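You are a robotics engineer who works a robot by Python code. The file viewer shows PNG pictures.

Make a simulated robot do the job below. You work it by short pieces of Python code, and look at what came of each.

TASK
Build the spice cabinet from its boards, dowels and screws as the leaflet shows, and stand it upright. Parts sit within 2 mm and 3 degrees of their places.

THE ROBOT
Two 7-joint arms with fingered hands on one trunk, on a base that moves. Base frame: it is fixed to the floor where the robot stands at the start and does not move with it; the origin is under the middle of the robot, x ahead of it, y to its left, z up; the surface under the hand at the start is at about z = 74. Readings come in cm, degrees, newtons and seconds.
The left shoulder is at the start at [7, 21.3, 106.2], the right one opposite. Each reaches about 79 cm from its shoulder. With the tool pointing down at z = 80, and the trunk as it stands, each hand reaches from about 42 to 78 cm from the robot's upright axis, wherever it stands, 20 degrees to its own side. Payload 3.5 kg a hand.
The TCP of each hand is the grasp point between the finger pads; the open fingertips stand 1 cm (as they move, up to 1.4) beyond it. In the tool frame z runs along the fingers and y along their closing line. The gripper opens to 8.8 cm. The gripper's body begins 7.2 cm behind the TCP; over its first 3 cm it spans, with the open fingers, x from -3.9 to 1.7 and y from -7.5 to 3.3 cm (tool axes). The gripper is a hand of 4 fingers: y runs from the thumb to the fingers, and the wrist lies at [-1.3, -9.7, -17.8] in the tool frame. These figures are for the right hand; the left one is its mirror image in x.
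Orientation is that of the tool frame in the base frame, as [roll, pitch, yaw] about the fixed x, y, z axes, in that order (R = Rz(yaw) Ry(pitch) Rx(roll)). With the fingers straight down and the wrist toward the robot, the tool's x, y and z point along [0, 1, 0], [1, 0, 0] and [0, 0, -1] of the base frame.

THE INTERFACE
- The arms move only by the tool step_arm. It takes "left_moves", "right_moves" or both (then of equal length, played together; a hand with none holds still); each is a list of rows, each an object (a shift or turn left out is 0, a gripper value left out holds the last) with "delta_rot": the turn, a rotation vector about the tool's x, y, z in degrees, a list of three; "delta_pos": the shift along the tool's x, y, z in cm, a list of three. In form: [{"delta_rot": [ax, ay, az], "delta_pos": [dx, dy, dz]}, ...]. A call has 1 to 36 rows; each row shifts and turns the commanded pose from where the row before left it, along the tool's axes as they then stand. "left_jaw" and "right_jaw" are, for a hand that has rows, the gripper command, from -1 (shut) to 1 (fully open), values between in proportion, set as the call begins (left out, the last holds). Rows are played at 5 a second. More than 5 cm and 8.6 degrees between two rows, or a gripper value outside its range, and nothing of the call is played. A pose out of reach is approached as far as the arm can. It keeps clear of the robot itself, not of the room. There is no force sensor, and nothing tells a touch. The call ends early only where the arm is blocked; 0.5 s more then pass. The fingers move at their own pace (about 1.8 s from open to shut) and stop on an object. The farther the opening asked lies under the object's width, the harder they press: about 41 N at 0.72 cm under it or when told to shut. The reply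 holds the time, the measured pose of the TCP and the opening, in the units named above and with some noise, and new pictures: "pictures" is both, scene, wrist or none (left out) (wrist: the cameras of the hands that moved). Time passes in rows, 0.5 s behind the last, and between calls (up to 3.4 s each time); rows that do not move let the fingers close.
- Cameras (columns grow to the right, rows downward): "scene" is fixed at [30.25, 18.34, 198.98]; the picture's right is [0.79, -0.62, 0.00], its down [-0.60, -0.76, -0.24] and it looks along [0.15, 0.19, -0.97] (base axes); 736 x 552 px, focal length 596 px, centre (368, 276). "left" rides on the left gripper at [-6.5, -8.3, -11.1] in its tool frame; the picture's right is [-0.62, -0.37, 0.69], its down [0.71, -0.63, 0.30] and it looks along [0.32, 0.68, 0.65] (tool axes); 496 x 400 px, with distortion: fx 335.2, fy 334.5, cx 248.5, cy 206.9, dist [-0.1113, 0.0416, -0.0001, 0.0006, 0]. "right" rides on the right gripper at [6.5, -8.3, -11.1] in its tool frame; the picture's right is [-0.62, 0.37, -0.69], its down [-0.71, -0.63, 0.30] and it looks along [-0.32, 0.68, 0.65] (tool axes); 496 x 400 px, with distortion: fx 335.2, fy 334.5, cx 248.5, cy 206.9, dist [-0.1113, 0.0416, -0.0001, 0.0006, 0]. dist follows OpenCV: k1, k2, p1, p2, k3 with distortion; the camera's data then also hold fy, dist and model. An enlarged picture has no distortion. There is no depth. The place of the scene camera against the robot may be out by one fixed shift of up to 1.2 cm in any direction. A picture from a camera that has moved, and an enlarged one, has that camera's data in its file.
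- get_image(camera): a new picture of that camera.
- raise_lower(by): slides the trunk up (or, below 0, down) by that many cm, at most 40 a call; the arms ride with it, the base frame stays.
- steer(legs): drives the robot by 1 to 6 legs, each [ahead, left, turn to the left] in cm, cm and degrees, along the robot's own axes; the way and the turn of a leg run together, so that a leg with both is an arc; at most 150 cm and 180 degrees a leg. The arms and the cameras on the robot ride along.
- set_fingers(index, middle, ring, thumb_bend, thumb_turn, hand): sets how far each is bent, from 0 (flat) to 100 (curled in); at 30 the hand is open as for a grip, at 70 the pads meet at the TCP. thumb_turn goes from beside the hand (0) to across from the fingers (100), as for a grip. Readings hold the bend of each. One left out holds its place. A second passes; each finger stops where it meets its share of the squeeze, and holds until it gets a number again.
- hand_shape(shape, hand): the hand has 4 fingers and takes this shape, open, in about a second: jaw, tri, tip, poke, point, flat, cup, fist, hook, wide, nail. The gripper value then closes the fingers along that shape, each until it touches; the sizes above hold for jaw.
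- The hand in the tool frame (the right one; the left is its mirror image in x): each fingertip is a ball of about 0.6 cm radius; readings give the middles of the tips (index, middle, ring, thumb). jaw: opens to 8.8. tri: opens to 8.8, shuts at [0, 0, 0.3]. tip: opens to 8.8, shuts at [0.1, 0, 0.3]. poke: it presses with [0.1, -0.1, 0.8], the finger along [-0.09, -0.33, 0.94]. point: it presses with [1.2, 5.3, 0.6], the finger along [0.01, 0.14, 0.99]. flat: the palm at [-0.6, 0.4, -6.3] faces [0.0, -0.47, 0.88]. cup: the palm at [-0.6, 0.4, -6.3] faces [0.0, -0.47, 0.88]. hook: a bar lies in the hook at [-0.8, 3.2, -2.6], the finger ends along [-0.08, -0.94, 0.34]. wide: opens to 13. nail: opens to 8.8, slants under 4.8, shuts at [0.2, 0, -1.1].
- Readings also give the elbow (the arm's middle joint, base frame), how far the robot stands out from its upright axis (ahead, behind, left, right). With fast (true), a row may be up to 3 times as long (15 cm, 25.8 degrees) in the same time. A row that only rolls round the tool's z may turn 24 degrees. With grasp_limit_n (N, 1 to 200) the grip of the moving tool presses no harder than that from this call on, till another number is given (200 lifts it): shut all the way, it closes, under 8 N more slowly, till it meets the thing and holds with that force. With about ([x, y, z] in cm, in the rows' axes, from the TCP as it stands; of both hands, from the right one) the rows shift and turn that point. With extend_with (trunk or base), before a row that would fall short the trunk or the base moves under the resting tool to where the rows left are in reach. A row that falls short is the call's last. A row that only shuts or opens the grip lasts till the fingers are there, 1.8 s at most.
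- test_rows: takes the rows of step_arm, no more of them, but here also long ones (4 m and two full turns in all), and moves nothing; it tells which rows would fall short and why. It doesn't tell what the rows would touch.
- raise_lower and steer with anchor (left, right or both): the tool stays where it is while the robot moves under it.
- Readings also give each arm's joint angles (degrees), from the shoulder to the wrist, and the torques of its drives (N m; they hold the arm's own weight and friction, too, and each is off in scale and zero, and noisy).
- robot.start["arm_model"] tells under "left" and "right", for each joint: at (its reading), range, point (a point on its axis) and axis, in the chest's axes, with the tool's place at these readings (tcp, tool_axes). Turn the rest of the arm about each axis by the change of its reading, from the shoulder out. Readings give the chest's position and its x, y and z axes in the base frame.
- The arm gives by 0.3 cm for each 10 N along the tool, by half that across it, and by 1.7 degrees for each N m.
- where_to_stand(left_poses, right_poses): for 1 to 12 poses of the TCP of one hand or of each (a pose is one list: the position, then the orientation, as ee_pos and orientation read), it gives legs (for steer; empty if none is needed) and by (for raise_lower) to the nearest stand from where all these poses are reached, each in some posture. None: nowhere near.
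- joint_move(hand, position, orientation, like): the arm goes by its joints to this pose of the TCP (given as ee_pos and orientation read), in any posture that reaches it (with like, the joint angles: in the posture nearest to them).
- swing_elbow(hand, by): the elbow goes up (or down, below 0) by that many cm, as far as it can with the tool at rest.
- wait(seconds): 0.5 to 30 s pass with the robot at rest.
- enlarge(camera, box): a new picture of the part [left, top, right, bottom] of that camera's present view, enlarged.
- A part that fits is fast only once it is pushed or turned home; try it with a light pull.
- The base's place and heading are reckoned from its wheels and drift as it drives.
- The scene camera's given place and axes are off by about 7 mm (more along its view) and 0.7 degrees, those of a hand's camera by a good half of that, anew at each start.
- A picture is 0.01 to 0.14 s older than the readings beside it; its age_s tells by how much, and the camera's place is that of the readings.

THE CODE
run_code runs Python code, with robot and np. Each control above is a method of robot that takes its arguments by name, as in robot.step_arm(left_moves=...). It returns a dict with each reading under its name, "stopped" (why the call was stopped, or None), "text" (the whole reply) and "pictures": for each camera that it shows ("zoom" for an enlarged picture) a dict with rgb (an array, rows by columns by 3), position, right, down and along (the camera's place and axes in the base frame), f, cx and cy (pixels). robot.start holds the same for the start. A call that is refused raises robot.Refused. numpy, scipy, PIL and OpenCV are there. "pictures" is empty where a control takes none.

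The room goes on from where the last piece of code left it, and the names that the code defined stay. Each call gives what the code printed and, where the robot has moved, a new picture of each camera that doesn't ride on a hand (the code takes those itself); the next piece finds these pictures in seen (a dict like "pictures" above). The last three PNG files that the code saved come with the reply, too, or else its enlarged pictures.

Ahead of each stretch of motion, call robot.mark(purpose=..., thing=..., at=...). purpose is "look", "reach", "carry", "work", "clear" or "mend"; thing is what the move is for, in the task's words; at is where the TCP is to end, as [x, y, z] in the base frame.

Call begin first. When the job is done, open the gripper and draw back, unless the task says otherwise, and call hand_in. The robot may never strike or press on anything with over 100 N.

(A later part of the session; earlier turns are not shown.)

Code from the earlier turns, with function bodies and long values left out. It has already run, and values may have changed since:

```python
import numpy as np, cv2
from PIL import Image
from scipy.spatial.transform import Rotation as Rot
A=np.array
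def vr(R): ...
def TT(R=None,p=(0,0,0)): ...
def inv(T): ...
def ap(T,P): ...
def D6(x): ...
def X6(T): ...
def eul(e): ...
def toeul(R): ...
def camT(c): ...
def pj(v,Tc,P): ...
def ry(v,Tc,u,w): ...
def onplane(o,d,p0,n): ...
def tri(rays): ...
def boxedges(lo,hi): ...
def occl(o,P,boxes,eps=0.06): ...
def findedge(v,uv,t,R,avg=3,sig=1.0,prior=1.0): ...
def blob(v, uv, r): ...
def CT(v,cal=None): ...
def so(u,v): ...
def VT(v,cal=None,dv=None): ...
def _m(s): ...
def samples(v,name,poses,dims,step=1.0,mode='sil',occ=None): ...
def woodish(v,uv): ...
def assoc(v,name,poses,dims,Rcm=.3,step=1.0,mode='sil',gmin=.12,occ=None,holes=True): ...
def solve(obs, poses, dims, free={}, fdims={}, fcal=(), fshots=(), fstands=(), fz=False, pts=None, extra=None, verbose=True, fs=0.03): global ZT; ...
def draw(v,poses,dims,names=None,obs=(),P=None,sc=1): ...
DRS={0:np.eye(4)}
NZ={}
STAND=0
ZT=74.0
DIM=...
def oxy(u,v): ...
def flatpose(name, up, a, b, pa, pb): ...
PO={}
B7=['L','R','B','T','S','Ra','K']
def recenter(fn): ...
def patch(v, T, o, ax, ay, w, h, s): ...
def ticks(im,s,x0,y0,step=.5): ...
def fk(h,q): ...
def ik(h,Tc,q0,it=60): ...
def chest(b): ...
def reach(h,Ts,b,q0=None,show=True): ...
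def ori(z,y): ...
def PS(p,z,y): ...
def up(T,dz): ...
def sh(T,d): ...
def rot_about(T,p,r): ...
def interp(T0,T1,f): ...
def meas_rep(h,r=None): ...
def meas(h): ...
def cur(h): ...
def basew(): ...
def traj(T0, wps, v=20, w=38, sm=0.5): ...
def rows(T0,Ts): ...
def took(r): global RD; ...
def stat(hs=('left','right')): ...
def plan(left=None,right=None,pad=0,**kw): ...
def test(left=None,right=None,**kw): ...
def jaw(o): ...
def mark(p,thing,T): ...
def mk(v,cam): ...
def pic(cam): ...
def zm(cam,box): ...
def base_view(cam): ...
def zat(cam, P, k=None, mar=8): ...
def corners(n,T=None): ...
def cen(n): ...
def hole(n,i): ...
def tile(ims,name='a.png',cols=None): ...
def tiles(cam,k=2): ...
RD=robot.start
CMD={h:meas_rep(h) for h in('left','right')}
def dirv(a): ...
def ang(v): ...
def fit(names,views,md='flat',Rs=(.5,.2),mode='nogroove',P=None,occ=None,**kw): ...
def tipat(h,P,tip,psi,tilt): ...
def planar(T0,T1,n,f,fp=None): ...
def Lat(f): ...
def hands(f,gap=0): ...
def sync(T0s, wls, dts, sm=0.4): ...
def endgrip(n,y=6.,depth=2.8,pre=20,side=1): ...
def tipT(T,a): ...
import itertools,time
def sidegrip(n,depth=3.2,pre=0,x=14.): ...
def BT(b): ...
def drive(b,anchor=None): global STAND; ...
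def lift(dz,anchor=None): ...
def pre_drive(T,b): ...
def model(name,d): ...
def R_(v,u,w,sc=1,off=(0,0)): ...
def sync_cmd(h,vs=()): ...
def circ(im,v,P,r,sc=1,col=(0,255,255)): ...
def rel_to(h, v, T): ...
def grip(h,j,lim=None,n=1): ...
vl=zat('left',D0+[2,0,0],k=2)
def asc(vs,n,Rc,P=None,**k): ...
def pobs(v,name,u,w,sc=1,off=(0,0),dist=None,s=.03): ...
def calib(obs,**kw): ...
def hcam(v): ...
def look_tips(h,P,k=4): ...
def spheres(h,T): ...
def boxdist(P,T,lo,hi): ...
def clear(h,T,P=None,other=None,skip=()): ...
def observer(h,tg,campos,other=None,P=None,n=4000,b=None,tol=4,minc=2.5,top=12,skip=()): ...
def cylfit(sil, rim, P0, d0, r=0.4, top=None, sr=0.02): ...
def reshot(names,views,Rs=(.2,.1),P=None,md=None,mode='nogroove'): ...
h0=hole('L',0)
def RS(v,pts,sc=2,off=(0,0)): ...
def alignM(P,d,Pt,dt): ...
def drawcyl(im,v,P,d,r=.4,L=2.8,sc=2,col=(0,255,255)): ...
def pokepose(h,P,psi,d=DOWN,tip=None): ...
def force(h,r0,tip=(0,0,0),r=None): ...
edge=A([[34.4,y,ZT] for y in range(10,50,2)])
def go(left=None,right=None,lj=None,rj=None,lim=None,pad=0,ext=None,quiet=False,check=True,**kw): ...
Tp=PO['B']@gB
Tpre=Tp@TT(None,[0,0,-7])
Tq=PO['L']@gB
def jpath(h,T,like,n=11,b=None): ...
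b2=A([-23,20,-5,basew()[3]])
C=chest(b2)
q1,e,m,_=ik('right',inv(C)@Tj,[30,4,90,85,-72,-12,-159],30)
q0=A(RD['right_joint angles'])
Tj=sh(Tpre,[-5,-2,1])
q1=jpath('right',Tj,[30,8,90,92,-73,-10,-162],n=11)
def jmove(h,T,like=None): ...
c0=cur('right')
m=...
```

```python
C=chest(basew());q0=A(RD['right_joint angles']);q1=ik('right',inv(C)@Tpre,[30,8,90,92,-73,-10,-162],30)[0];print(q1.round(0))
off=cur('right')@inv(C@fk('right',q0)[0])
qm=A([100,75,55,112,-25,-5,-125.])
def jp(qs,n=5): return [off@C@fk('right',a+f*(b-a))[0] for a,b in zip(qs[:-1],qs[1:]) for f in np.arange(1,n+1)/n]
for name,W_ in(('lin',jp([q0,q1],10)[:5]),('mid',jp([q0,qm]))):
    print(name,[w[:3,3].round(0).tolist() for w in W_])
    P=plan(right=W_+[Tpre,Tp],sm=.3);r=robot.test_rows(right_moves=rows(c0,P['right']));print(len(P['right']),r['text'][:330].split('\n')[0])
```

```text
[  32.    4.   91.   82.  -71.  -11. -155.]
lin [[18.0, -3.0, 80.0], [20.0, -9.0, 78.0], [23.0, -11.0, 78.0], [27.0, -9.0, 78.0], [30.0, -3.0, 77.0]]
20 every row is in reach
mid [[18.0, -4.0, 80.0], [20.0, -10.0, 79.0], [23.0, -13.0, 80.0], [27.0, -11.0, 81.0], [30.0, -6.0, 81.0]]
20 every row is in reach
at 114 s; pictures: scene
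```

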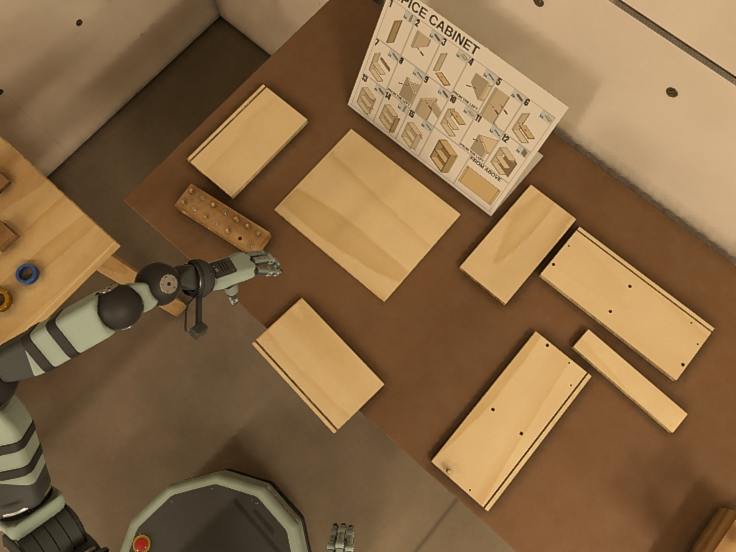

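```python
W_=jp([q0,qm]);m=interp(W_[-1],Tpre,.55);m[:3,3]=[24.8,12,78.5]
mark('reach','bottom board',Tp)
go(right=W_+[m,Tpre],pad=1,sm=.4)
vr1=pic('right');vr2=zat('right',corners('B'));vl1=pic('left');vs=zat('scene',corners('B'))
def relocate(names,views,Rs=(1.,.4,.15),mode='nogroove',P=None):
    P=PO if P is None else P;D0=DRS[STAND].copy()
    for Rc in Rs:
        ob=sum([assoc(v,n,P,DIM,Rc,mode=mode,step=.8) for n in names for v in views],[])
        solve(ob,P,DIM,{},fshots=list({v['shot'] for v in views if v['shot']}),fstands=[STAND],fs=Rc/5,verbose=Rc==Rs[-1])
    d=DRS[STAND]@inv(D0);print('stand',STAND,'shift at work',(ap(d,[45,0,75])-[45,0,75]).round(2),'yaw %.2f'%vr(d[:3,:3])[2],solve.sd[('w',STAND)].round(2));return ob
o=relocate(B7,[vr1,vr2]+tiles('left'))
tile([draw(vr1,PO,DIM,['B'],P=edge,sc=1.5),draw(vl1,PO,DIM,B7,sc=1.5)])
```

```text
right t 119 p [25.62 28.16 74.94] dp [-0.27  0.44  0.1 ] dr [-0.32 -0.01  0.16] open 5.5 q [35, 5, 88, 82, -74, -9, -155] elb [-2. -2. 69.]
edges 289 med 0.011 p90 0.048 | pts 3 med 0.037 max 0.070
stand 2 shift at work [ 0.   -0.03 -0.  ] yaw -0.07 [0.1  0.07 0.1 ]
at 119 s; pictures: scene, a.png
```

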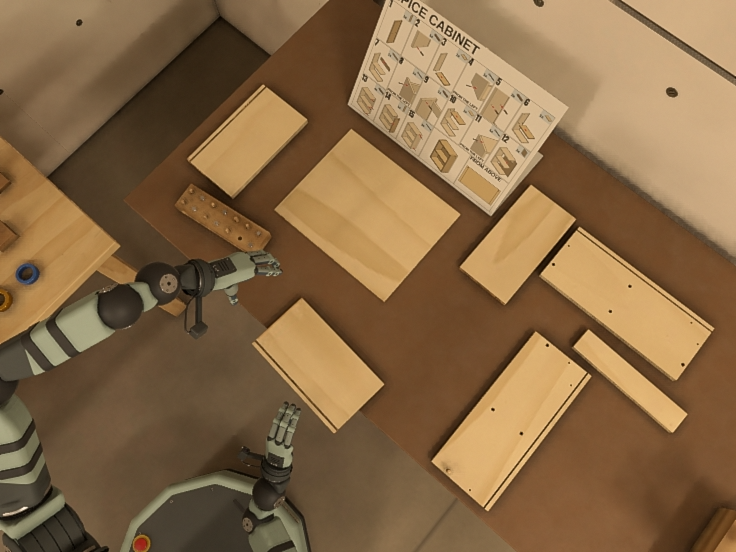

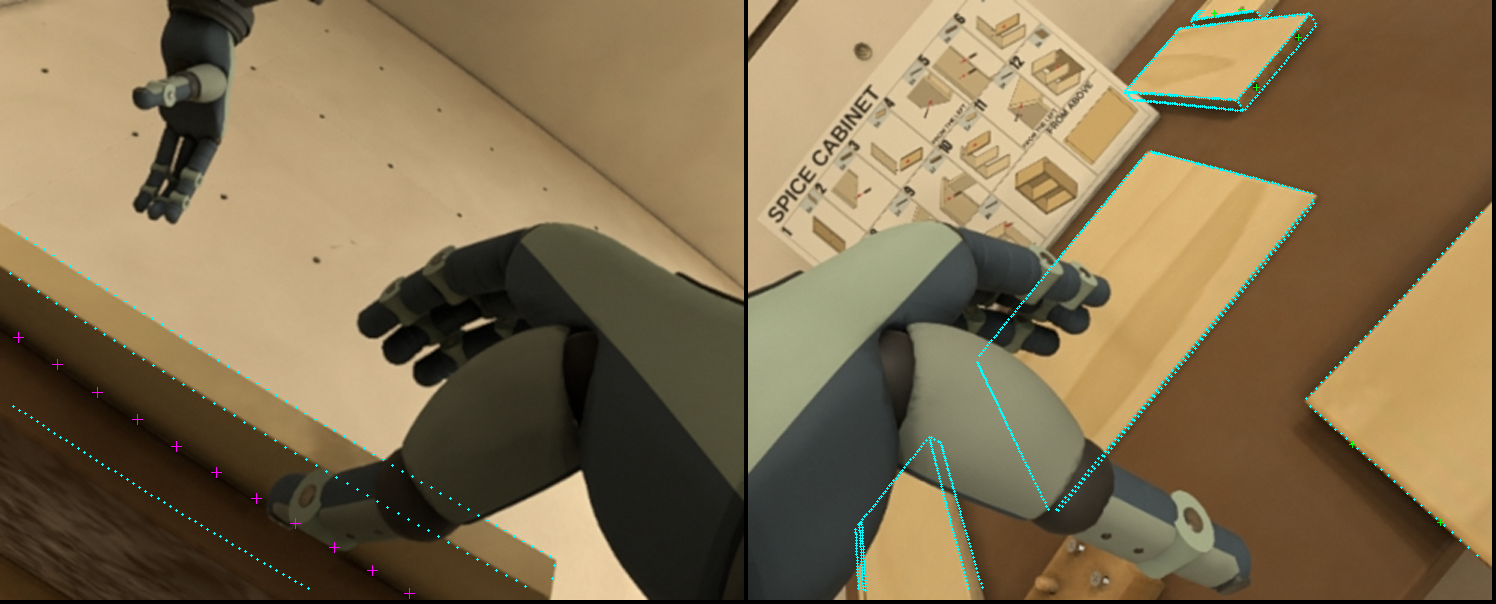

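```python
Tg=rel_to('right',vr1,Tp)
go(right=[(Tg,7)],rj=jaw(3.5))
r0=RD
grip('right',-1,n=3);stat('right')
vr=pic('right');vs=zat('scene',corners('B'));tile([draw(vr,PO,DIM,['B'],sc=1.4),draw(vs,PO,DIM,['B'])])
```

```text
right t 121 p [32.37 30.2  74.64] dp [-0.23  0.35 -0.07] dr [-0.18  0.17  0.26] open 3.51 q [37, -5, 96, 61, -67, -12, -144] elb [-1.  3. 70.]
right open 0.57 [[0.45, 1.0, 0.4], [-0.82, 1.0, 0.29], [-2.32, 1.02, -0.01], [0.11, -1.08, 0.23]] [66.0, 66.0, 66.0, 65.0, 100.0]
right t 123 p [32.29 30.1  74.72] dp [-0.31  0.25  0.01] dr [-0.43 -0.02  0.16] open 0.57 q [38, -5, 96, 61, -67, -12, -144] elb [-1.  3. 70.]
at 123 s; pictures: scene, a.png
```

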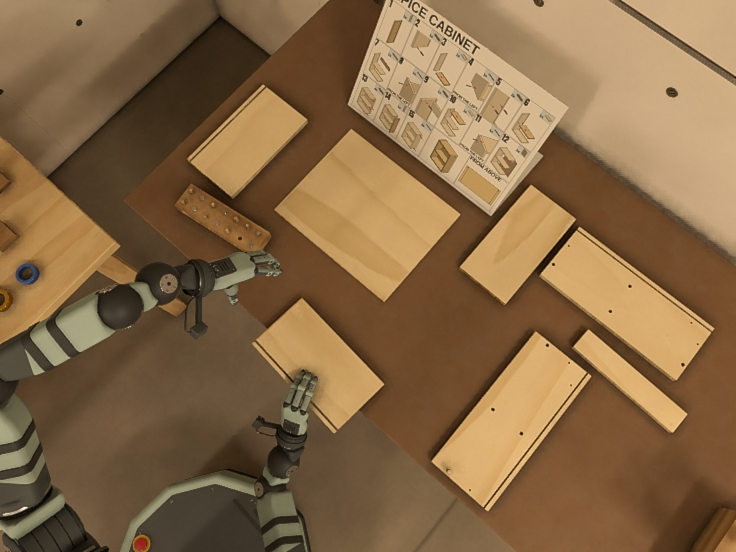

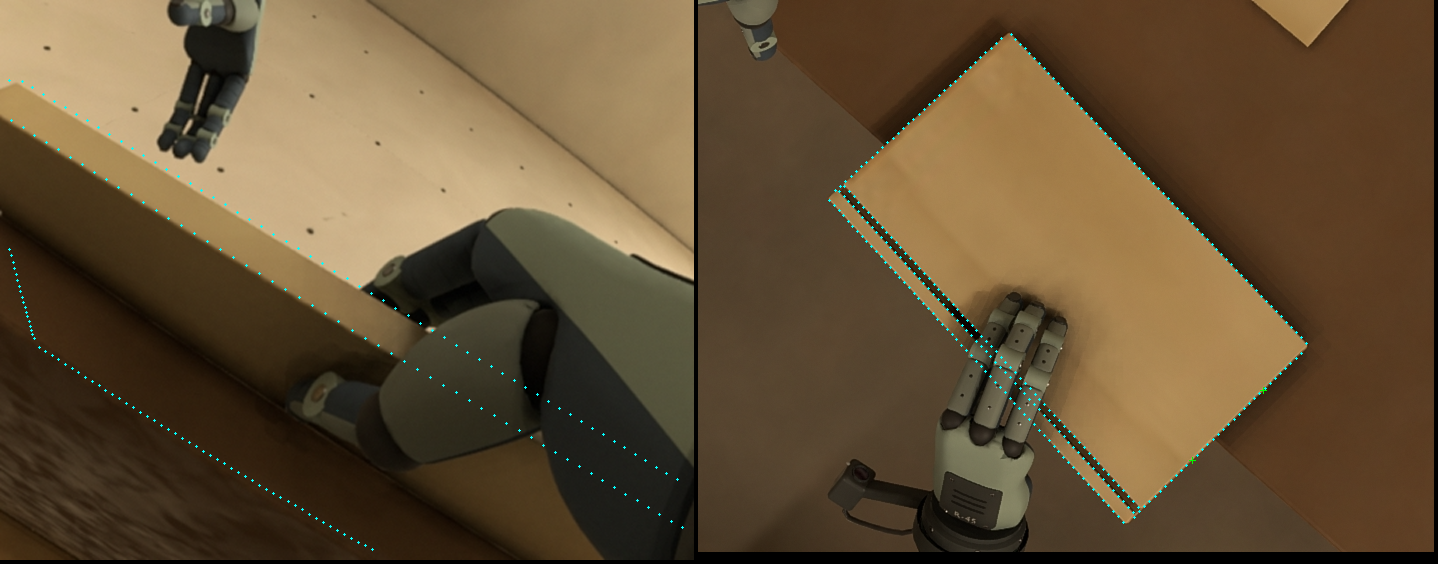

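```python
INH={'B':inv(meas('right'))@PO['B']}
mark('carry','bottom board',Tq)
go(right=[(up(cur('right'),2.),3)]);print(RD['right_fingertips'],RD['right_bend'])
PO['B']=meas('right')@INH['B']
vr=pic('right');vs=zat('scene',corners('B'));vl=zat('left',corners('B'))
tile([draw(vr,PO,DIM,['B'],sc=1.2),draw(vs,PO,DIM,['B']),draw(vl,PO,DIM,['B'])])
```

```text
Traceback (most recent call last):
  File "code67", line 4, in <module>
    go(right=[(up(cur('right'),2.),3)]);print(RD['right_fingertips'],RD['right_bend'])
    ~~^^^^^^^^^^^^^^^^^^^^^^^^^^^^^^^^^
  File "code55", line 4, in go
    P=plan(left,right,pad,**kw);n=len(list(P.values())[0]);k=int(np.ceil(n/36));m=int(np.ceil(n/k))
TypeError: 'dict' object is not callable
at 123 s; pictures: none, as the robot has not moved
```

```python
def vr(R): return np.degrees(Rot.from_matrix(R).as_rotvec())
go(right=[(up(cur('right'),2.),3)]);print(RD['right_fingertips'],RD['right_bend'])
PO['B']=meas('right')@INH['B']
w1=pic('right');w2=zat('scene',corners('B'));w3=zat('left',corners('B'))
tile([draw(w1,PO,DIM,['B'],sc=1.2),draw(w2,PO,DIM,['B']),draw(w3,PO,DIM,['B'])])
```

```text
right t 125 p [32.44 30.26 76.64] dp [-0.17  0.42 -0.07] dr [-0.24  0.04  0.06] open 0.55 q [40, -3, 95, 66, -67, -8, -146] elb [ 0.  2. 71.]
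[[0.45, 1.0, 0.4], [-0.76, 0.9, 0.33], [-2.22, 0.91, -0.02], [0.28, -1.09, 0.19]] [66.0, 67.0, 69.0, 64.0, 100.0]
at 125 s; pictures: scene, a.png
```

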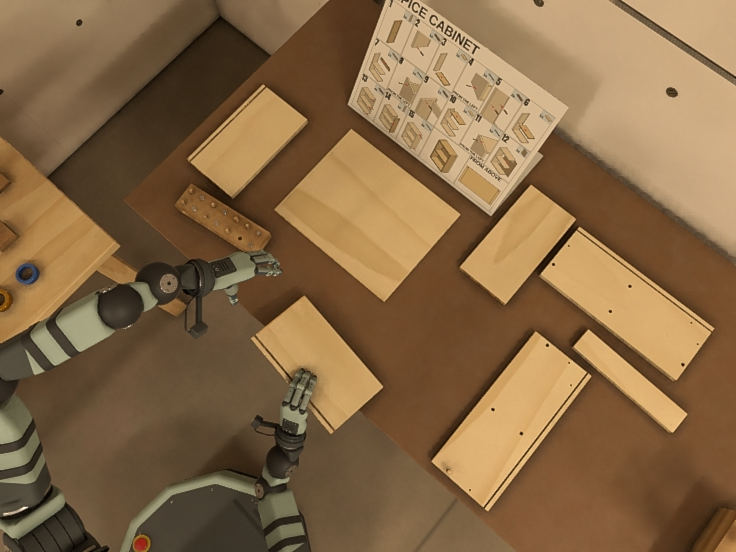

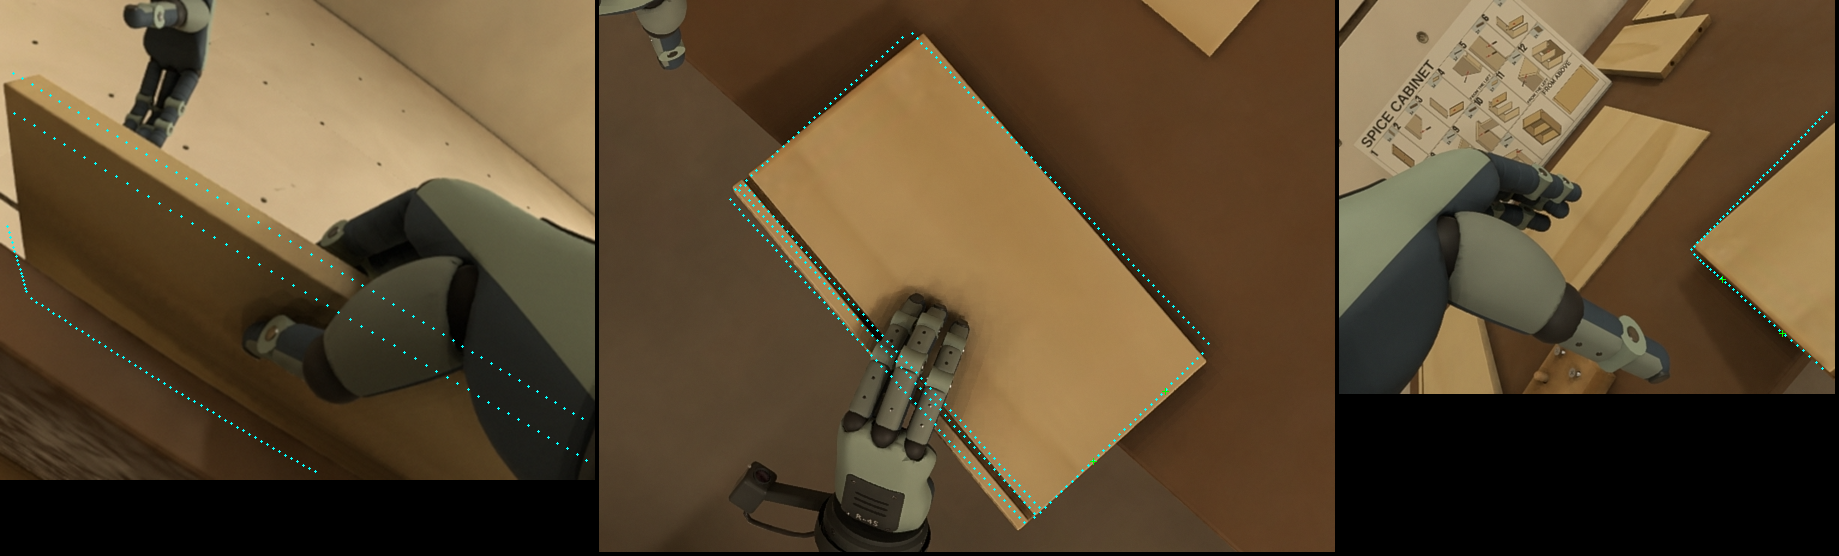

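```python
def cobs(v,n,P,u,w,sc=1,off=(0,0)):
    return dict(k='c',v=v,b=n,P=A(P,float),q=A([(u-off[0]+.5)/sc-.5,(w-off[1]+.5)/sc-.5]),w=np.linalg.norm(VT(v)[:3,3]-ap(PO[n],P))/v['f'],fs=2.,s=.05)
oc=[cobs(w1,'B',[26.5,14,1.5],38,75,1.2),cobs(w1,'B',[26.5,14,0],6,82,1.2),cobs(w1,'B',[26.5,0,0],24,257,1.2),cobs(w2,'B',[26.5,0,1.5],923,36,1,(599,0)),cobs(w2,'B',[1.5,0,1.5],1206,362,1,(599,0)),cobs(w2,'B',[1.5,14,1.5],1020,529,1,(599,0)),cobs(w2,'B',[26.5,14,1.5],733,186,1,(599,0))]
solve(oc,PO,DIM,{'B':'6'});fit('B',[w1,w2,w3],'6',Rs=(.3,.15))
def inhand(n,h,v=None):
    H_=hcam(v) if v else meas(h);T=inv(H_)@PO[n];d=T@inv(INH[n]);print('in-hand change',X6(d).round(2),'low z %.2f'%(corners(n)[:,2].min()-ZT));return T
inhand('B','right',w1);print((corners('B')[:,2]-ZT).round(2))
```

```text
edges 1 med 0.000 p90 0.000 | pts 7 med 0.225 max 2.690
edges 190 med 0.016 p90 0.102 | pts 0 med 0.000 max 0.000
in-hand change [ 0.25 -1.06  0.03 -0.2  -2.63  4.06] low z -0.25
[-0.25  1.25  0.19  1.69  1.47  2.96  1.91  3.4 ]
at 125 s; pictures: none, as the robot has not moved
```

```python
PO['B']=meas('right')@INH['B']
oc2=[oc[i] for i in(0,1,3,4,5,6)]
solve(oc2,PO,DIM,{'B':'6'});print([e.round(2) for e in solve.r]);fit('B',[w1,w2,w3],'6',Rs=(.3,.15),mode='sil')
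inhand('B','right',w1);print((corners('B')[:,2]-ZT).round(2))
tile([draw(w1,PO,DIM,['B'],sc=1.2),draw(w2,PO,DIM,['B']),draw(w3,PO,DIM,['B'])])
```

```text
edges 1 med 0.000 p90 0.000 | pts 6 med 0.028 max 0.095
[array([0.08, 0.01]), array([-0.1 , -0.03]), array([0.02, 0.  ]), array([0.04, 0.02]), array([0.04, 0.03]), array([-0.05, -0.05])]
edges 260 med 0.021 p90 0.049 | pts 0 med 0.000 max 0.000
in-hand change [ 0.19  0.03 -0.02  5.01 -2.49  6.09] low z -0.08
[-0.08  1.41  1.72  3.21  1.42  2.91  3.22  4.7 ]
at 125 s; pictures: a.png
```

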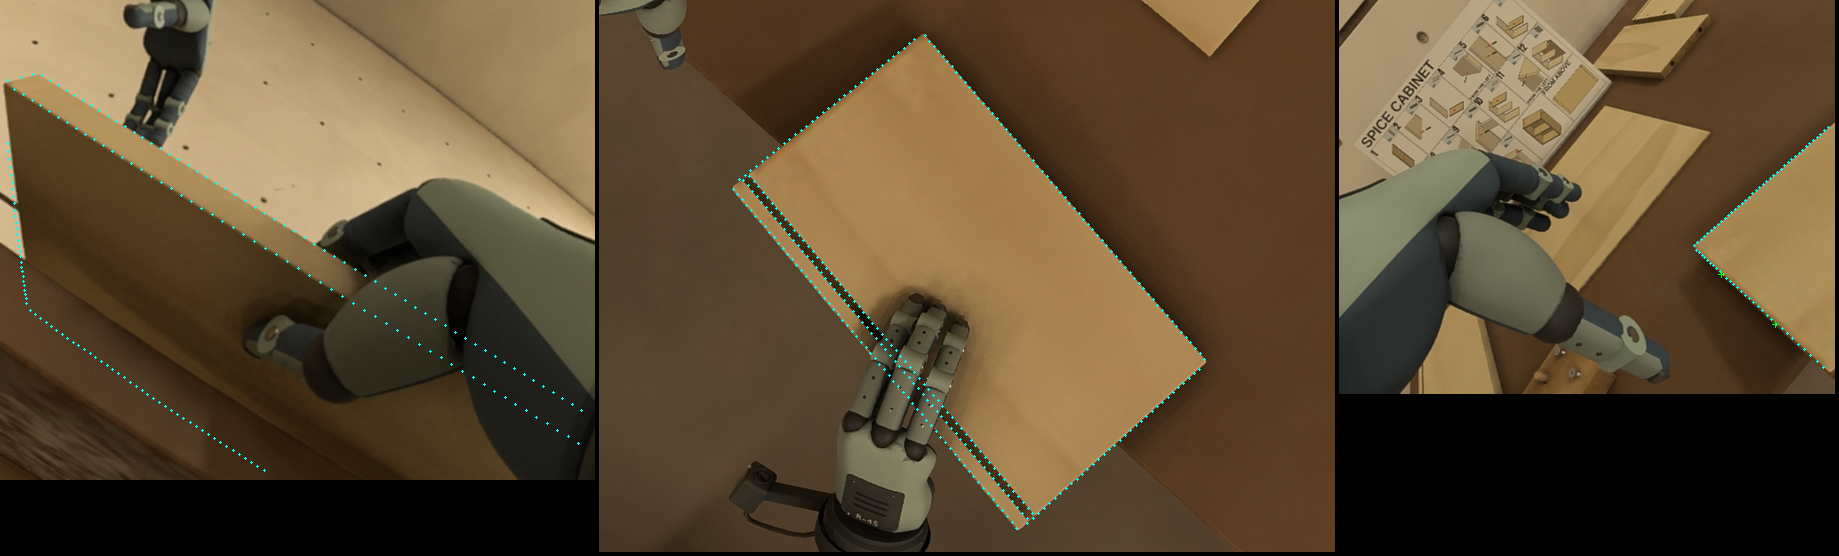

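```python
INH['B0']=INH['B'].copy();INH['B']=inv(hcam(w1))@PO['B']
T=cur('right');T=sh(rot_about(T,T[:3,3],[20,0,0]),[2.5,-2,7.5])
go(right=[(T,6)]);print(RD['right_fingertips'],RD['right_bend'])
PO['B']=meas('right')@INH['B']
w1=pic('right');w2=zat('scene',corners('B'),mar=20);w3=zat('left',corners('B'))
tile([draw(w1,PO,DIM,['B'],sc=1.2),draw(w2,PO,DIM,['B']),draw(w3,PO,DIM,['B'])])
```

```text
right t 128 p [34.94 28.07 84.24] dp [-0.16  0.22  0.03] dr [-0.04  0.13  0.02] open 0.55 q [41, -10, 106, 66, -69, -8, -136] elb [ 1.  6. 72.]
[[0.45, 1.0, 0.4], [-0.76, 0.9, 0.33], [-2.21, 0.65, -0.07], [0.28, -1.09, 0.19]] [66.0, 68.0, 70.0, 64.0, 99.0]
at 128 s; pictures: scene, a.png
```

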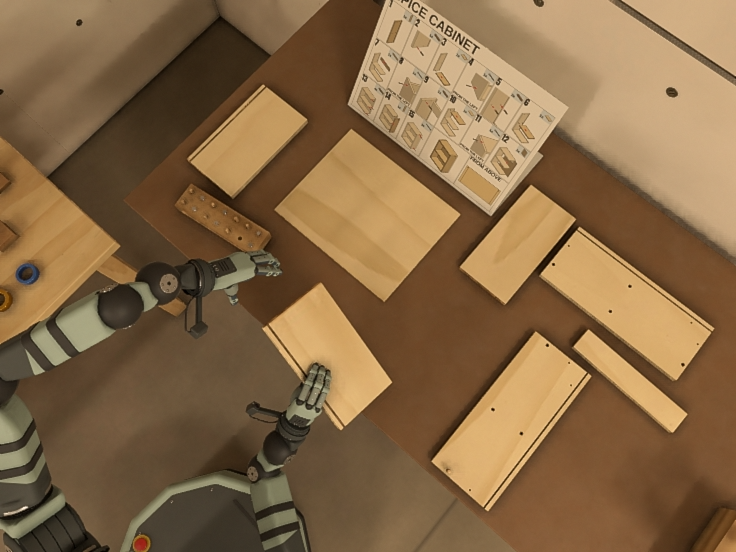

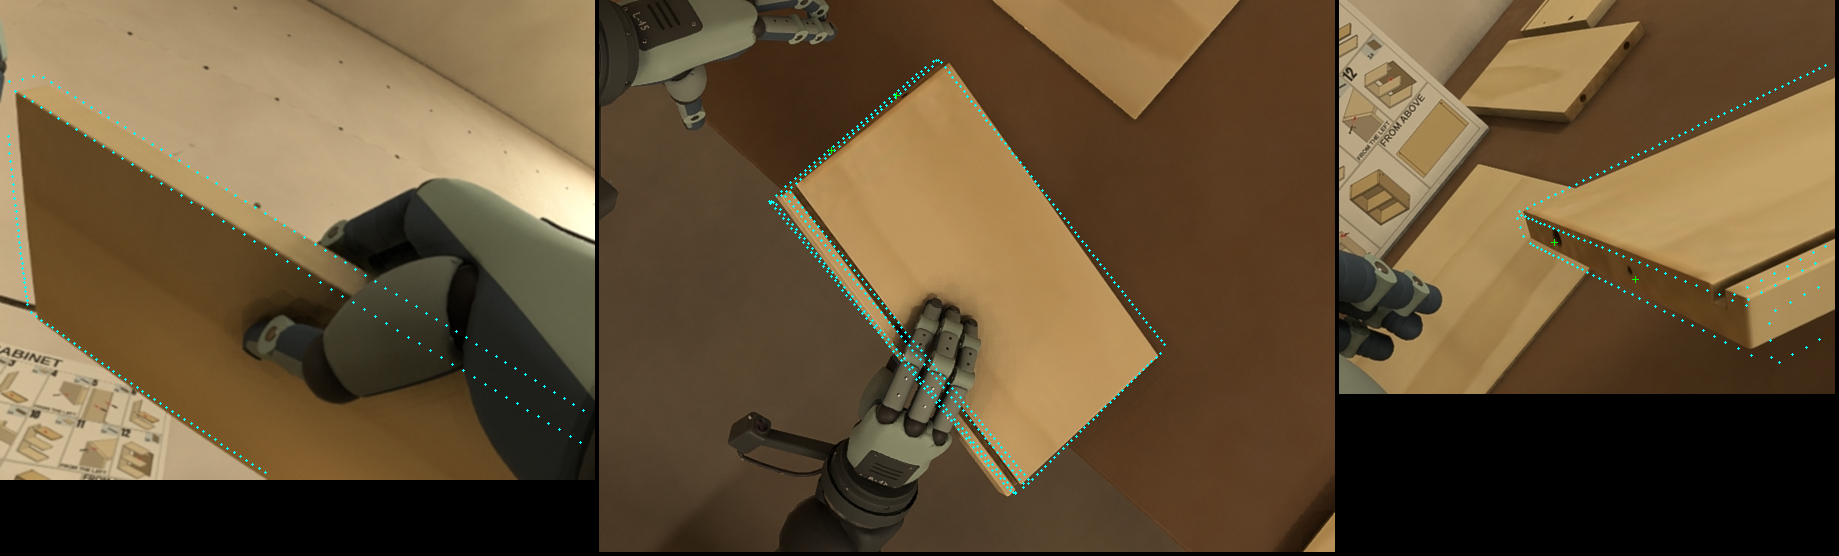

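```python
fit('B',[w1,w2,w3],'6',Rs=(.8,.4,.15),mode='sil');Ta=inhand('B','right',w1)
w1b=pic('right');w2b=zat('scene',corners('B'),mar=20);w3b=zat('left',corners('B'))
fit('B',[w1b,w2b,w3b],'6',Rs=(.8,.4,.15),mode='sil');Tb=inhand('B','right',w1b)
tile([draw(w1b,PO,DIM,['B'],sc=1.2),draw(w2b,PO,DIM,['B']),draw(w3b,PO,DIM,['B'])])
```

```text
edges 362 med 0.017 p90 0.051 | pts 1 med 0.002 max 0.014
in-hand change [-0.03 -0.26 -0.1   1.06 -2.72  2.45] low z 1.98
edges 357 med 0.015 p90 0.046 | pts 1 med 0.004 max 0.015
in-hand change [-0.03 -0.27 -0.1   1.01 -2.73  2.45] low z 1.97
at 128 s; pictures: a.png
```

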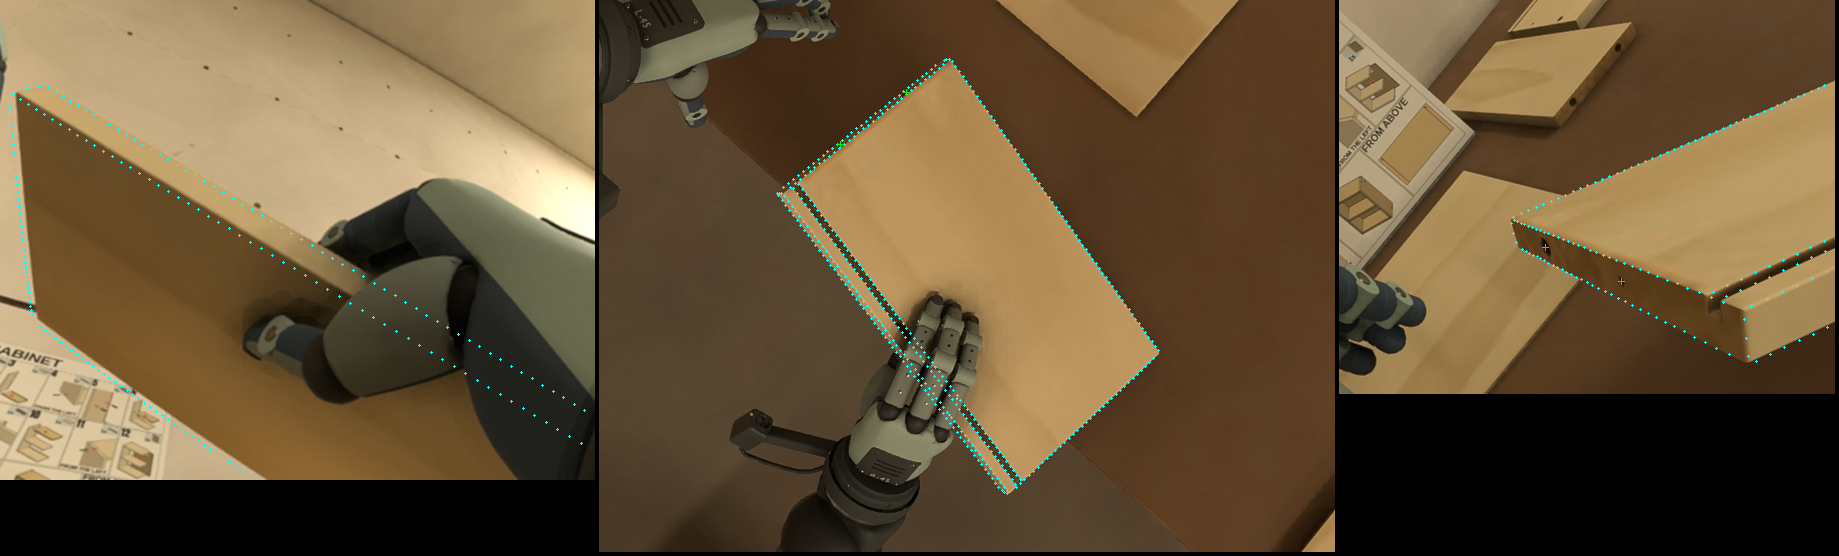

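```python
INH['B']=inv(hcam(w1b))@PO['B']
Bh=up(PO['L'],3.3);Th=Bh@inv(INH['B']);print(Th[:3,3],Th[:3,2],Th[:3,1])
q0=RD['right_joint angles']
for b in([-16,15,-5,93],[-18,14,-5,93],[-18,14,-5,100],[-20,12,-8,96]):
    c=BT(b)@inv(BT(basew()))@up(cur('right'),b[3]-93)
    print(b,round(reach('left',[pokepose('left',h0+[0,0,25],-45)],b,show=False)),round(reach('right',[interp(c,Th,f) for f in np.linspace(0,1,6)]+[up(Th,-3.3),tipT(up(Th,-3.3),-45),tipT(up(Th,-3.3),-90)],b,q0,show=False)))
```

```text
[ 37.37444255 -10.40891936  91.31374612] [0.08948388 0.85727319 0.50702595] [ 0.98371985 -0.15572806  0.08968855]
[-16, 15, -5, 93] 29 12
[-18, 14, -5, 93] 29 12
[-18, 14, -5, 100] 33 12
[-20, 12, -8, 96] 37 12
at 128 s; pictures: none, as the robot has not moved
```

```python
mark('carry','bottom board',Th)
drive([-18,14,-5])
def lowz(n,T): return corners(n,T@INH[n])[:,2].min()-ZT
def carry(n,T0,T1,fr,hmin,k=6):
    W_=[]
    for f in np.linspace(0,fr,k+1)[1:]:
        T=interp(T0,T1,f);W_.append(up(T,max(0,hmin(f)-lowz(n,T))))
    return W_
c0=cur('right')
W_=carry('B',c0,Th,.6,lambda f:2.5+3.5*f,4)
for T in W_: print(T[:3,3].round(1),round(lowz('B',T),1),corners('B',T@INH['B']).min(0).round(0),corners('B',T@INH['B']).max(0).round(0))
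go(right=W_,v=12,w=25);print(RD['right_fingertips'],RD['right_bend'])
PO['B']=meas('right')@INH['B']
w1=pic('right');w2=zat('scene',corners('B'),mar=20);w3=zat('left',corners('B'))
tile([draw(w1,PO,DIM,['B'],sc=1.2),draw(w2,PO,DIM,['B']),draw(w3,PO,DIM,['B'])])
```

```text
base [-18.3  14.4  -5.   92.8]
[40.3 16.8 87.8] 3.0 [36.  6. 77.] [51. 29. 96.]
[39.8 12.  90.3] 3.5 [36.  1. 78.] [ 50.  26. 100.]
[39.3  7.2 92.1] 4.1 [35. -3. 78.] [ 49.  21. 104.]
[38.7  2.4 93.2] 4.6 [34. -6. 79.] [ 47.  17. 106.]
right t 133 p [38.93  2.13 93.38] dp [ 0.19 -0.25  0.14] dr [-0.31  0.05  0.22] open 0.55 q [45, 43, 124, 111, -28, 11, -58] elb [  3. -27.  78.]
[[0.45, 1.0, 0.4], [-0.76, 0.9, 0.33], [-2.26, 0.89, -0.02], [-0.04, -1.1, 0.25]] [66.0, 68.0, 68.0, 64.0, 100.0]
at 133 s; pictures: scene, a.png
```

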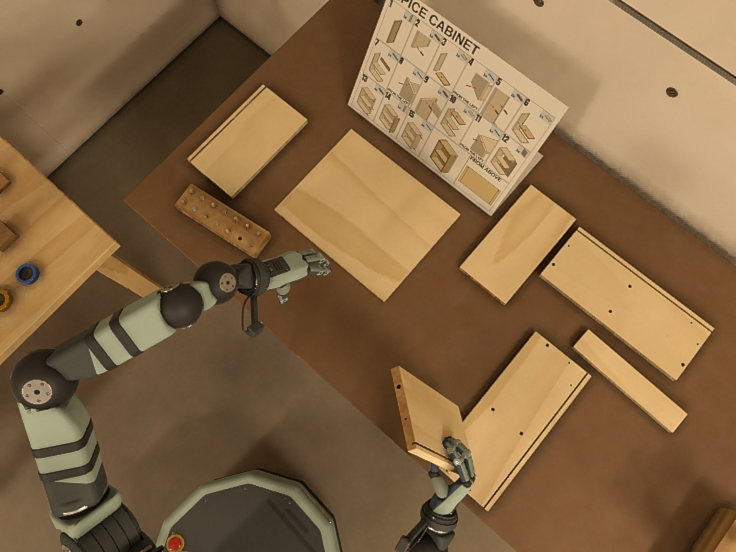

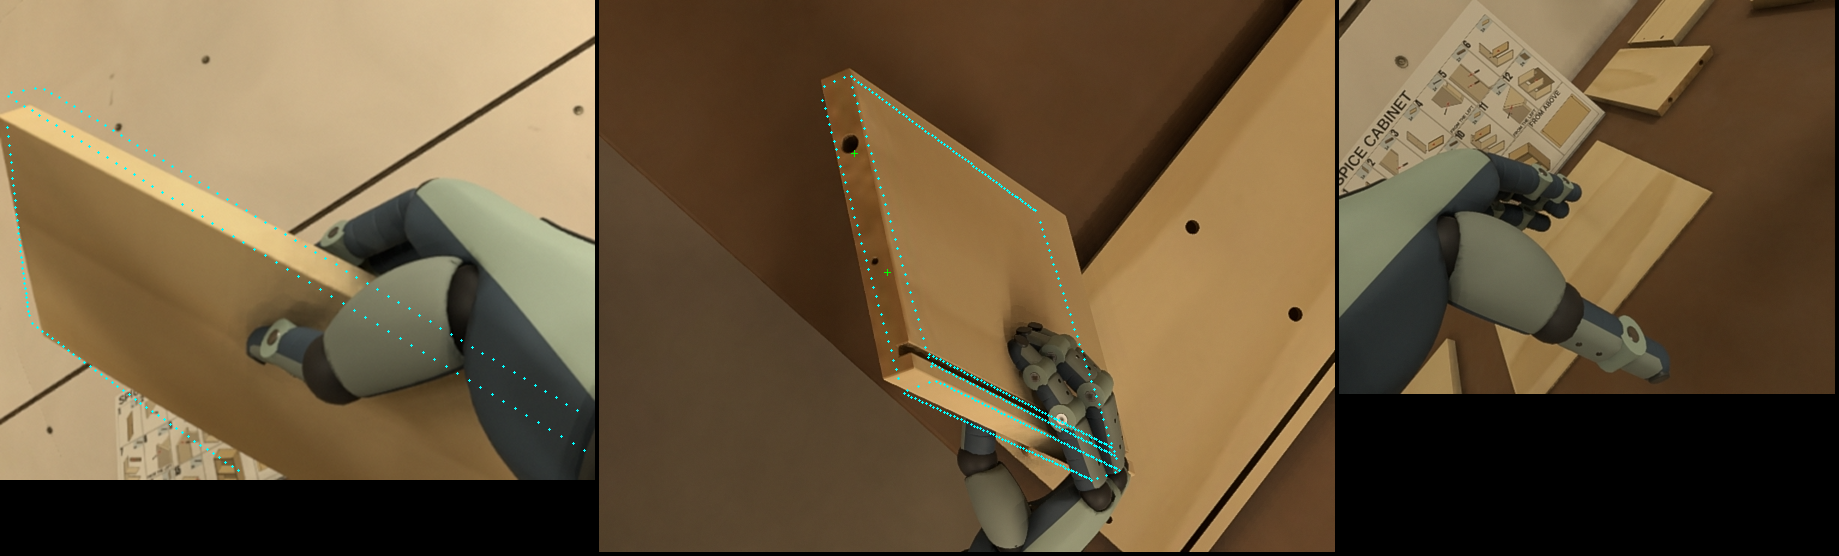

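```python
oc=[cobs(w1,'B',[26.5,14,1.5],29,105,1.2),cobs(w1,'B',[26.5,0,0],43,333,1.2),cobs(w2,'B',[26.5,0,1.5],850,68,1,(599,0)),cobs(w2,'B',[1.5,0,1.5],1065,215,1,(599,0)),cobs(w2,'B',[26.5,14,0],884,378,1,(599,0)),cobs(w2,'B',[26.5,3.5,.75],850,144,1,(599,0)),cobs(w2,'B',[26.5,9,.75],875,261,1,(599,0))]
solve(oc,PO,DIM,{'B':'6'});fit('B',[w1,w2],'6',Rs=(.3,.15),mode='sil');INH['B']=inhand('B','right',w1);print(X6(INH['B']@inv(INH['B0'])).round(2))
Bh=up(PO['L'],3.6);Th=Bh@inv(INH['B']);P=dict(PO);P['B']=Bh
tg=[h0,h0+[0,0,8],h0+[0,-10,3],h0+[0,3.5,0]]
for cp in([50,16,88],[22,14,84],[36,22,86]):
    TO=observer('left',tg,cp,other=Th,P=P,n=6000)
```

```text
edges 1 med 0.000 p90 0.000 | pts 7 med 0.080 max 0.170
edges 234 med 0.017 p90 0.072 | pts 2 med 0.012 max 0.015
in-hand change [ 0.2   0.23  0.26  0.29 -2.49 -4.07] low z 5.07
[ 0.34 -0.02  0.15  5.84 -7.87  4.69]
observer 102 -73 [48.4  0.9 84.3] z [-0.02 -0.61 -0.79] y [-0.64 -0.6   0.48] cam [48.9 16.  86.6]
observer 109 19 [34.3  8.  79.5] z [ 0.23 -0.55 -0.8 ] y [ 0.79 -0.38  0.49] cam [21.5 12.5 86.6]
observer 213 16 [43.7 11.7 80.5] z [ 0.06 -0.54 -0.84] y [ 0.39 -0.77  0.51] cam [33.9 21.7 86.6]
at 133 s; pictures: none, as the robot has not moved
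```

```python
TO=observer('left',tg,[22,15,85],other=Th,P=P,n=6000)
took(robot.hand_shape(shape='poke',hand='left'))
Thc=rel_to('right',w1,Th)
W_=carry('B',cur('right'),Thc,1,lambda f:5.0,3)[:-1]+[Thc]
l,r=sync([cur('left'),cur('right')],[[interp(cur('left'),TO,f) for f in(.15,.5,1)],W_],[.9,.9,1.])
go(left=l,right=r,pad=2)
PO['B']=meas('right')@INH['B']
def views4(n,extra=()):
    return [pic('right'),zat('scene',corners(n),mar=25),pic('left')]
w1,w2,w3=views4('B')
tile([draw(w1,PO,DIM,['B','L'],sc=1.2),draw(w2,PO,DIM,['B','L']),draw(w3,PO,DIM,['B','L'],sc=1.5)])
```

```text
observer 143 20 [31.3  9.3 77.5] z [ 0.04 -0.54 -0.84] y [ 0.8  -0.49  0.35] cam [20.4 15.  86.6]
left t 140 p [31.54  8.98 77.46] dp [ 0.25 -0.33 -0.03] dr [-0.09  0.07  0.08] open 0.02 q [117, 37, 52, 119, 4, 20, -42] elb [ 15.  49. 103.]
right t 140 p [ 37.12 -10.22  91.17] dp [ 0.21 -0.19 -0.04] dr [0.04 0.08 0.28] open 0.5 q [44, 58, 123, 95, -26, -25, 6] elb [ -2. -32.  81.]
at 140 s; pictures: scene
```

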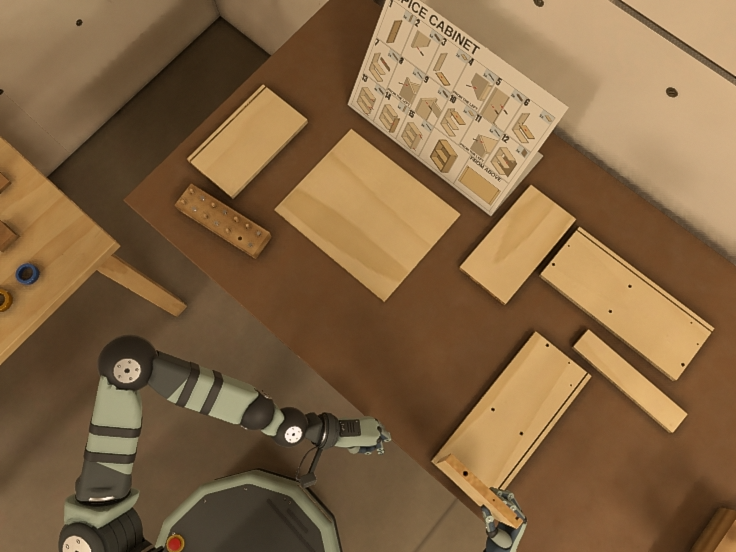

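```python
w1,w2,w3=views4('B')
tile([draw(w1,PO,DIM,['B','L'],sc=1.2),draw(w2,PO,DIM,['B','L']),draw(w3,PO,DIM,['B','L'],sc=1.5)],'b.png')
```

```text
at 140 s; pictures: none, as the robot has not moved
```

```python
import os,glob
print(os.getcwd(),[(f,os.path.getsize(f),round(time.time()-os.path.getmtime(f),1)) for f in('a.png','b.png','c.png')],len(glob.glob('*.png')))
tile([draw(w1,PO,DIM,['B','L'],sc=1.2),draw(w2,PO,DIM,['B','L']),draw(w3,PO,DIM,['B','L'],sc=1.5)],'c.png')
```

```text
/workdir/runs/start0 [('a.png', 1128540, 28.6), ('b.png', 1129455, 14.0), ('c.png', 879025, 2632.0)] 9
at 140 s; pictures: none, as the robot has not moved
```

View /workdir/runs/start0/b.png

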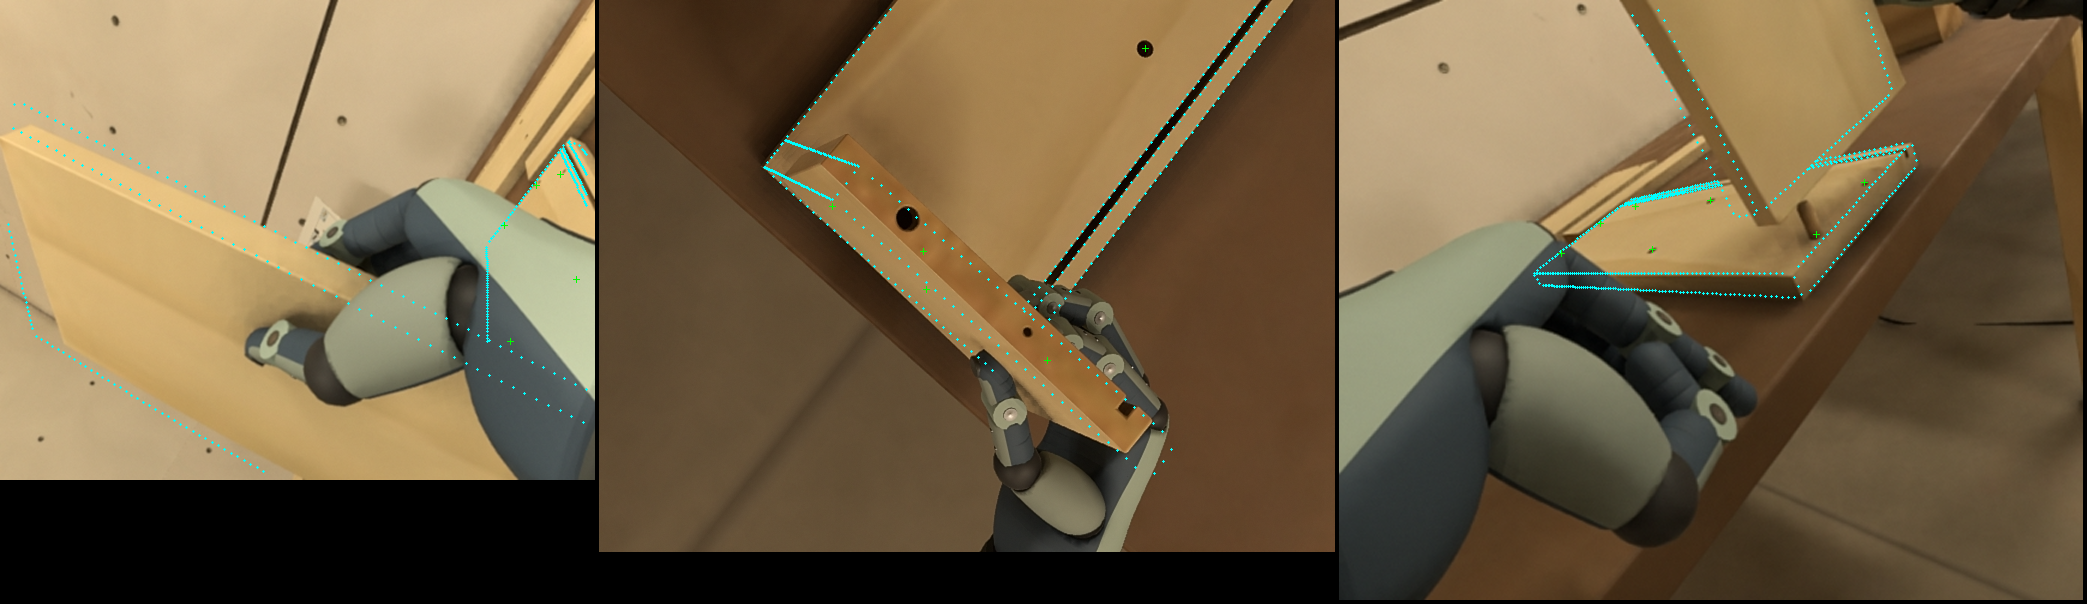

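```python
_tile=tile
def tile(ims,name='a.png',cols=None):
    _tile(ims,name,cols);im=Image.open(name)
    if im.width>2000: print('picture scaled by %.4f'%(2000/im.width));im.resize((2000,int(im.height*2000/im.width))).save(name)
oc=[cobs(w2,'B',[26.5,3.5,.75],908,218,1,(599,0)),cobs(w2,'B',[26.5,9,.75],1027,331,1,(599,0)),cobs(w2,'B',[26.5,14,0],1128,452,1,(599,0)),cobs(w3,'B',[1.5,0,0],1776,222,1.5,(1339,0)),cobs(w3,'B',[1.5,14,0],1904,83,1.5,(1339,0)),cobs(w1,'B',[26.5,14,1.5],32,125,1.2),cobs(w1,'B',[26.5,0,0],64,343,1.2)]
w4=zat('left',[h0+[0,4,0],h0+[0,-11,5]]);w5=zat('right',corners('B'));w6=zat('left',[h0+[0,4,8],h0+[0,-11,14]])
WV=[w1,w2,w3,w4,w6]
relocate(['L','R','Ra'],[w1,w3,w4],Rs=(.6,.3,.15))
solve(oc,PO,DIM,{'B':'6'})
def joint(n,ref,views,Rs=(.3,.15),mode='sil',shots=True):
    refs=[ref] if isinstance(ref,str) else list(ref)
    for v in views: v['anybg']=v['cam']!='scene'
    for Rc in Rs:
        ob=sum([assoc(v,k,PO,DIM,Rc,mode=mode if v['cam']=='scene' else 'nogroove',step=.5) for k in[n]+refs for v in views],[])
        solve(ob,PO,DIM,{n:'6'},fshots=list({v['shot'] for v in views if v['shot']}) if shots else(),fs=max(Rc/6,.025),verbose=Rc==Rs[-1])
    return ob
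def offs(n,ref,pts):
    E=inv(PO[ref])@PO[n];print('rot(cab axes)',vr(E[:3,:3]).round(2),'offsets',[(ap(E,p)-p).round(2).tolist() for p in pts],'sd',solve.sd.get(('b',n),A(0)).round(2))
o=joint('B','L',WV);offs('B','L',[[1.5,3.5,.75],[1.5,9,.75]]);print({v['shot']:NZ[v['shot']].round(2) for v in(w1,w3)})
tile([draw(w2,PO,DIM,['B','L']),draw(w4,PO,DIM,['B','L'],sc=1.4),draw(w1,PO,DIM,['B','L'])])
```

```text
edges 355 med 0.023 p90 0.055 | pts 4 med 0.002 max 0.018
stand 3 shift at work [ 0.1   0.03 -0.  ] yaw 0.49 [0.06 0.06 0.1 ]
edges 1 med 0.000 p90 0.000 | pts 7 med 0.084 max 0.255
edges 694 med 0.013 p90 0.038 | pts 7 med 0.004 max 0.046
rot(cab axes) [-2.1  -1.18 -4.6 ] offsets [[2.62, 0.85, -0.01], [3.07, 0.82, -0.2]] sd [0.01 0.02 0.02 0.07 0.05 0.07]
{'R57': array([ 0.05, -0.24,  0.06,  0.17,  0.  ,  0.11]), 'L57': array([-0.12,  0.04, -0.01,  0.16,  0.07,  0.12])}
at 140 s; pictures: a.png
```

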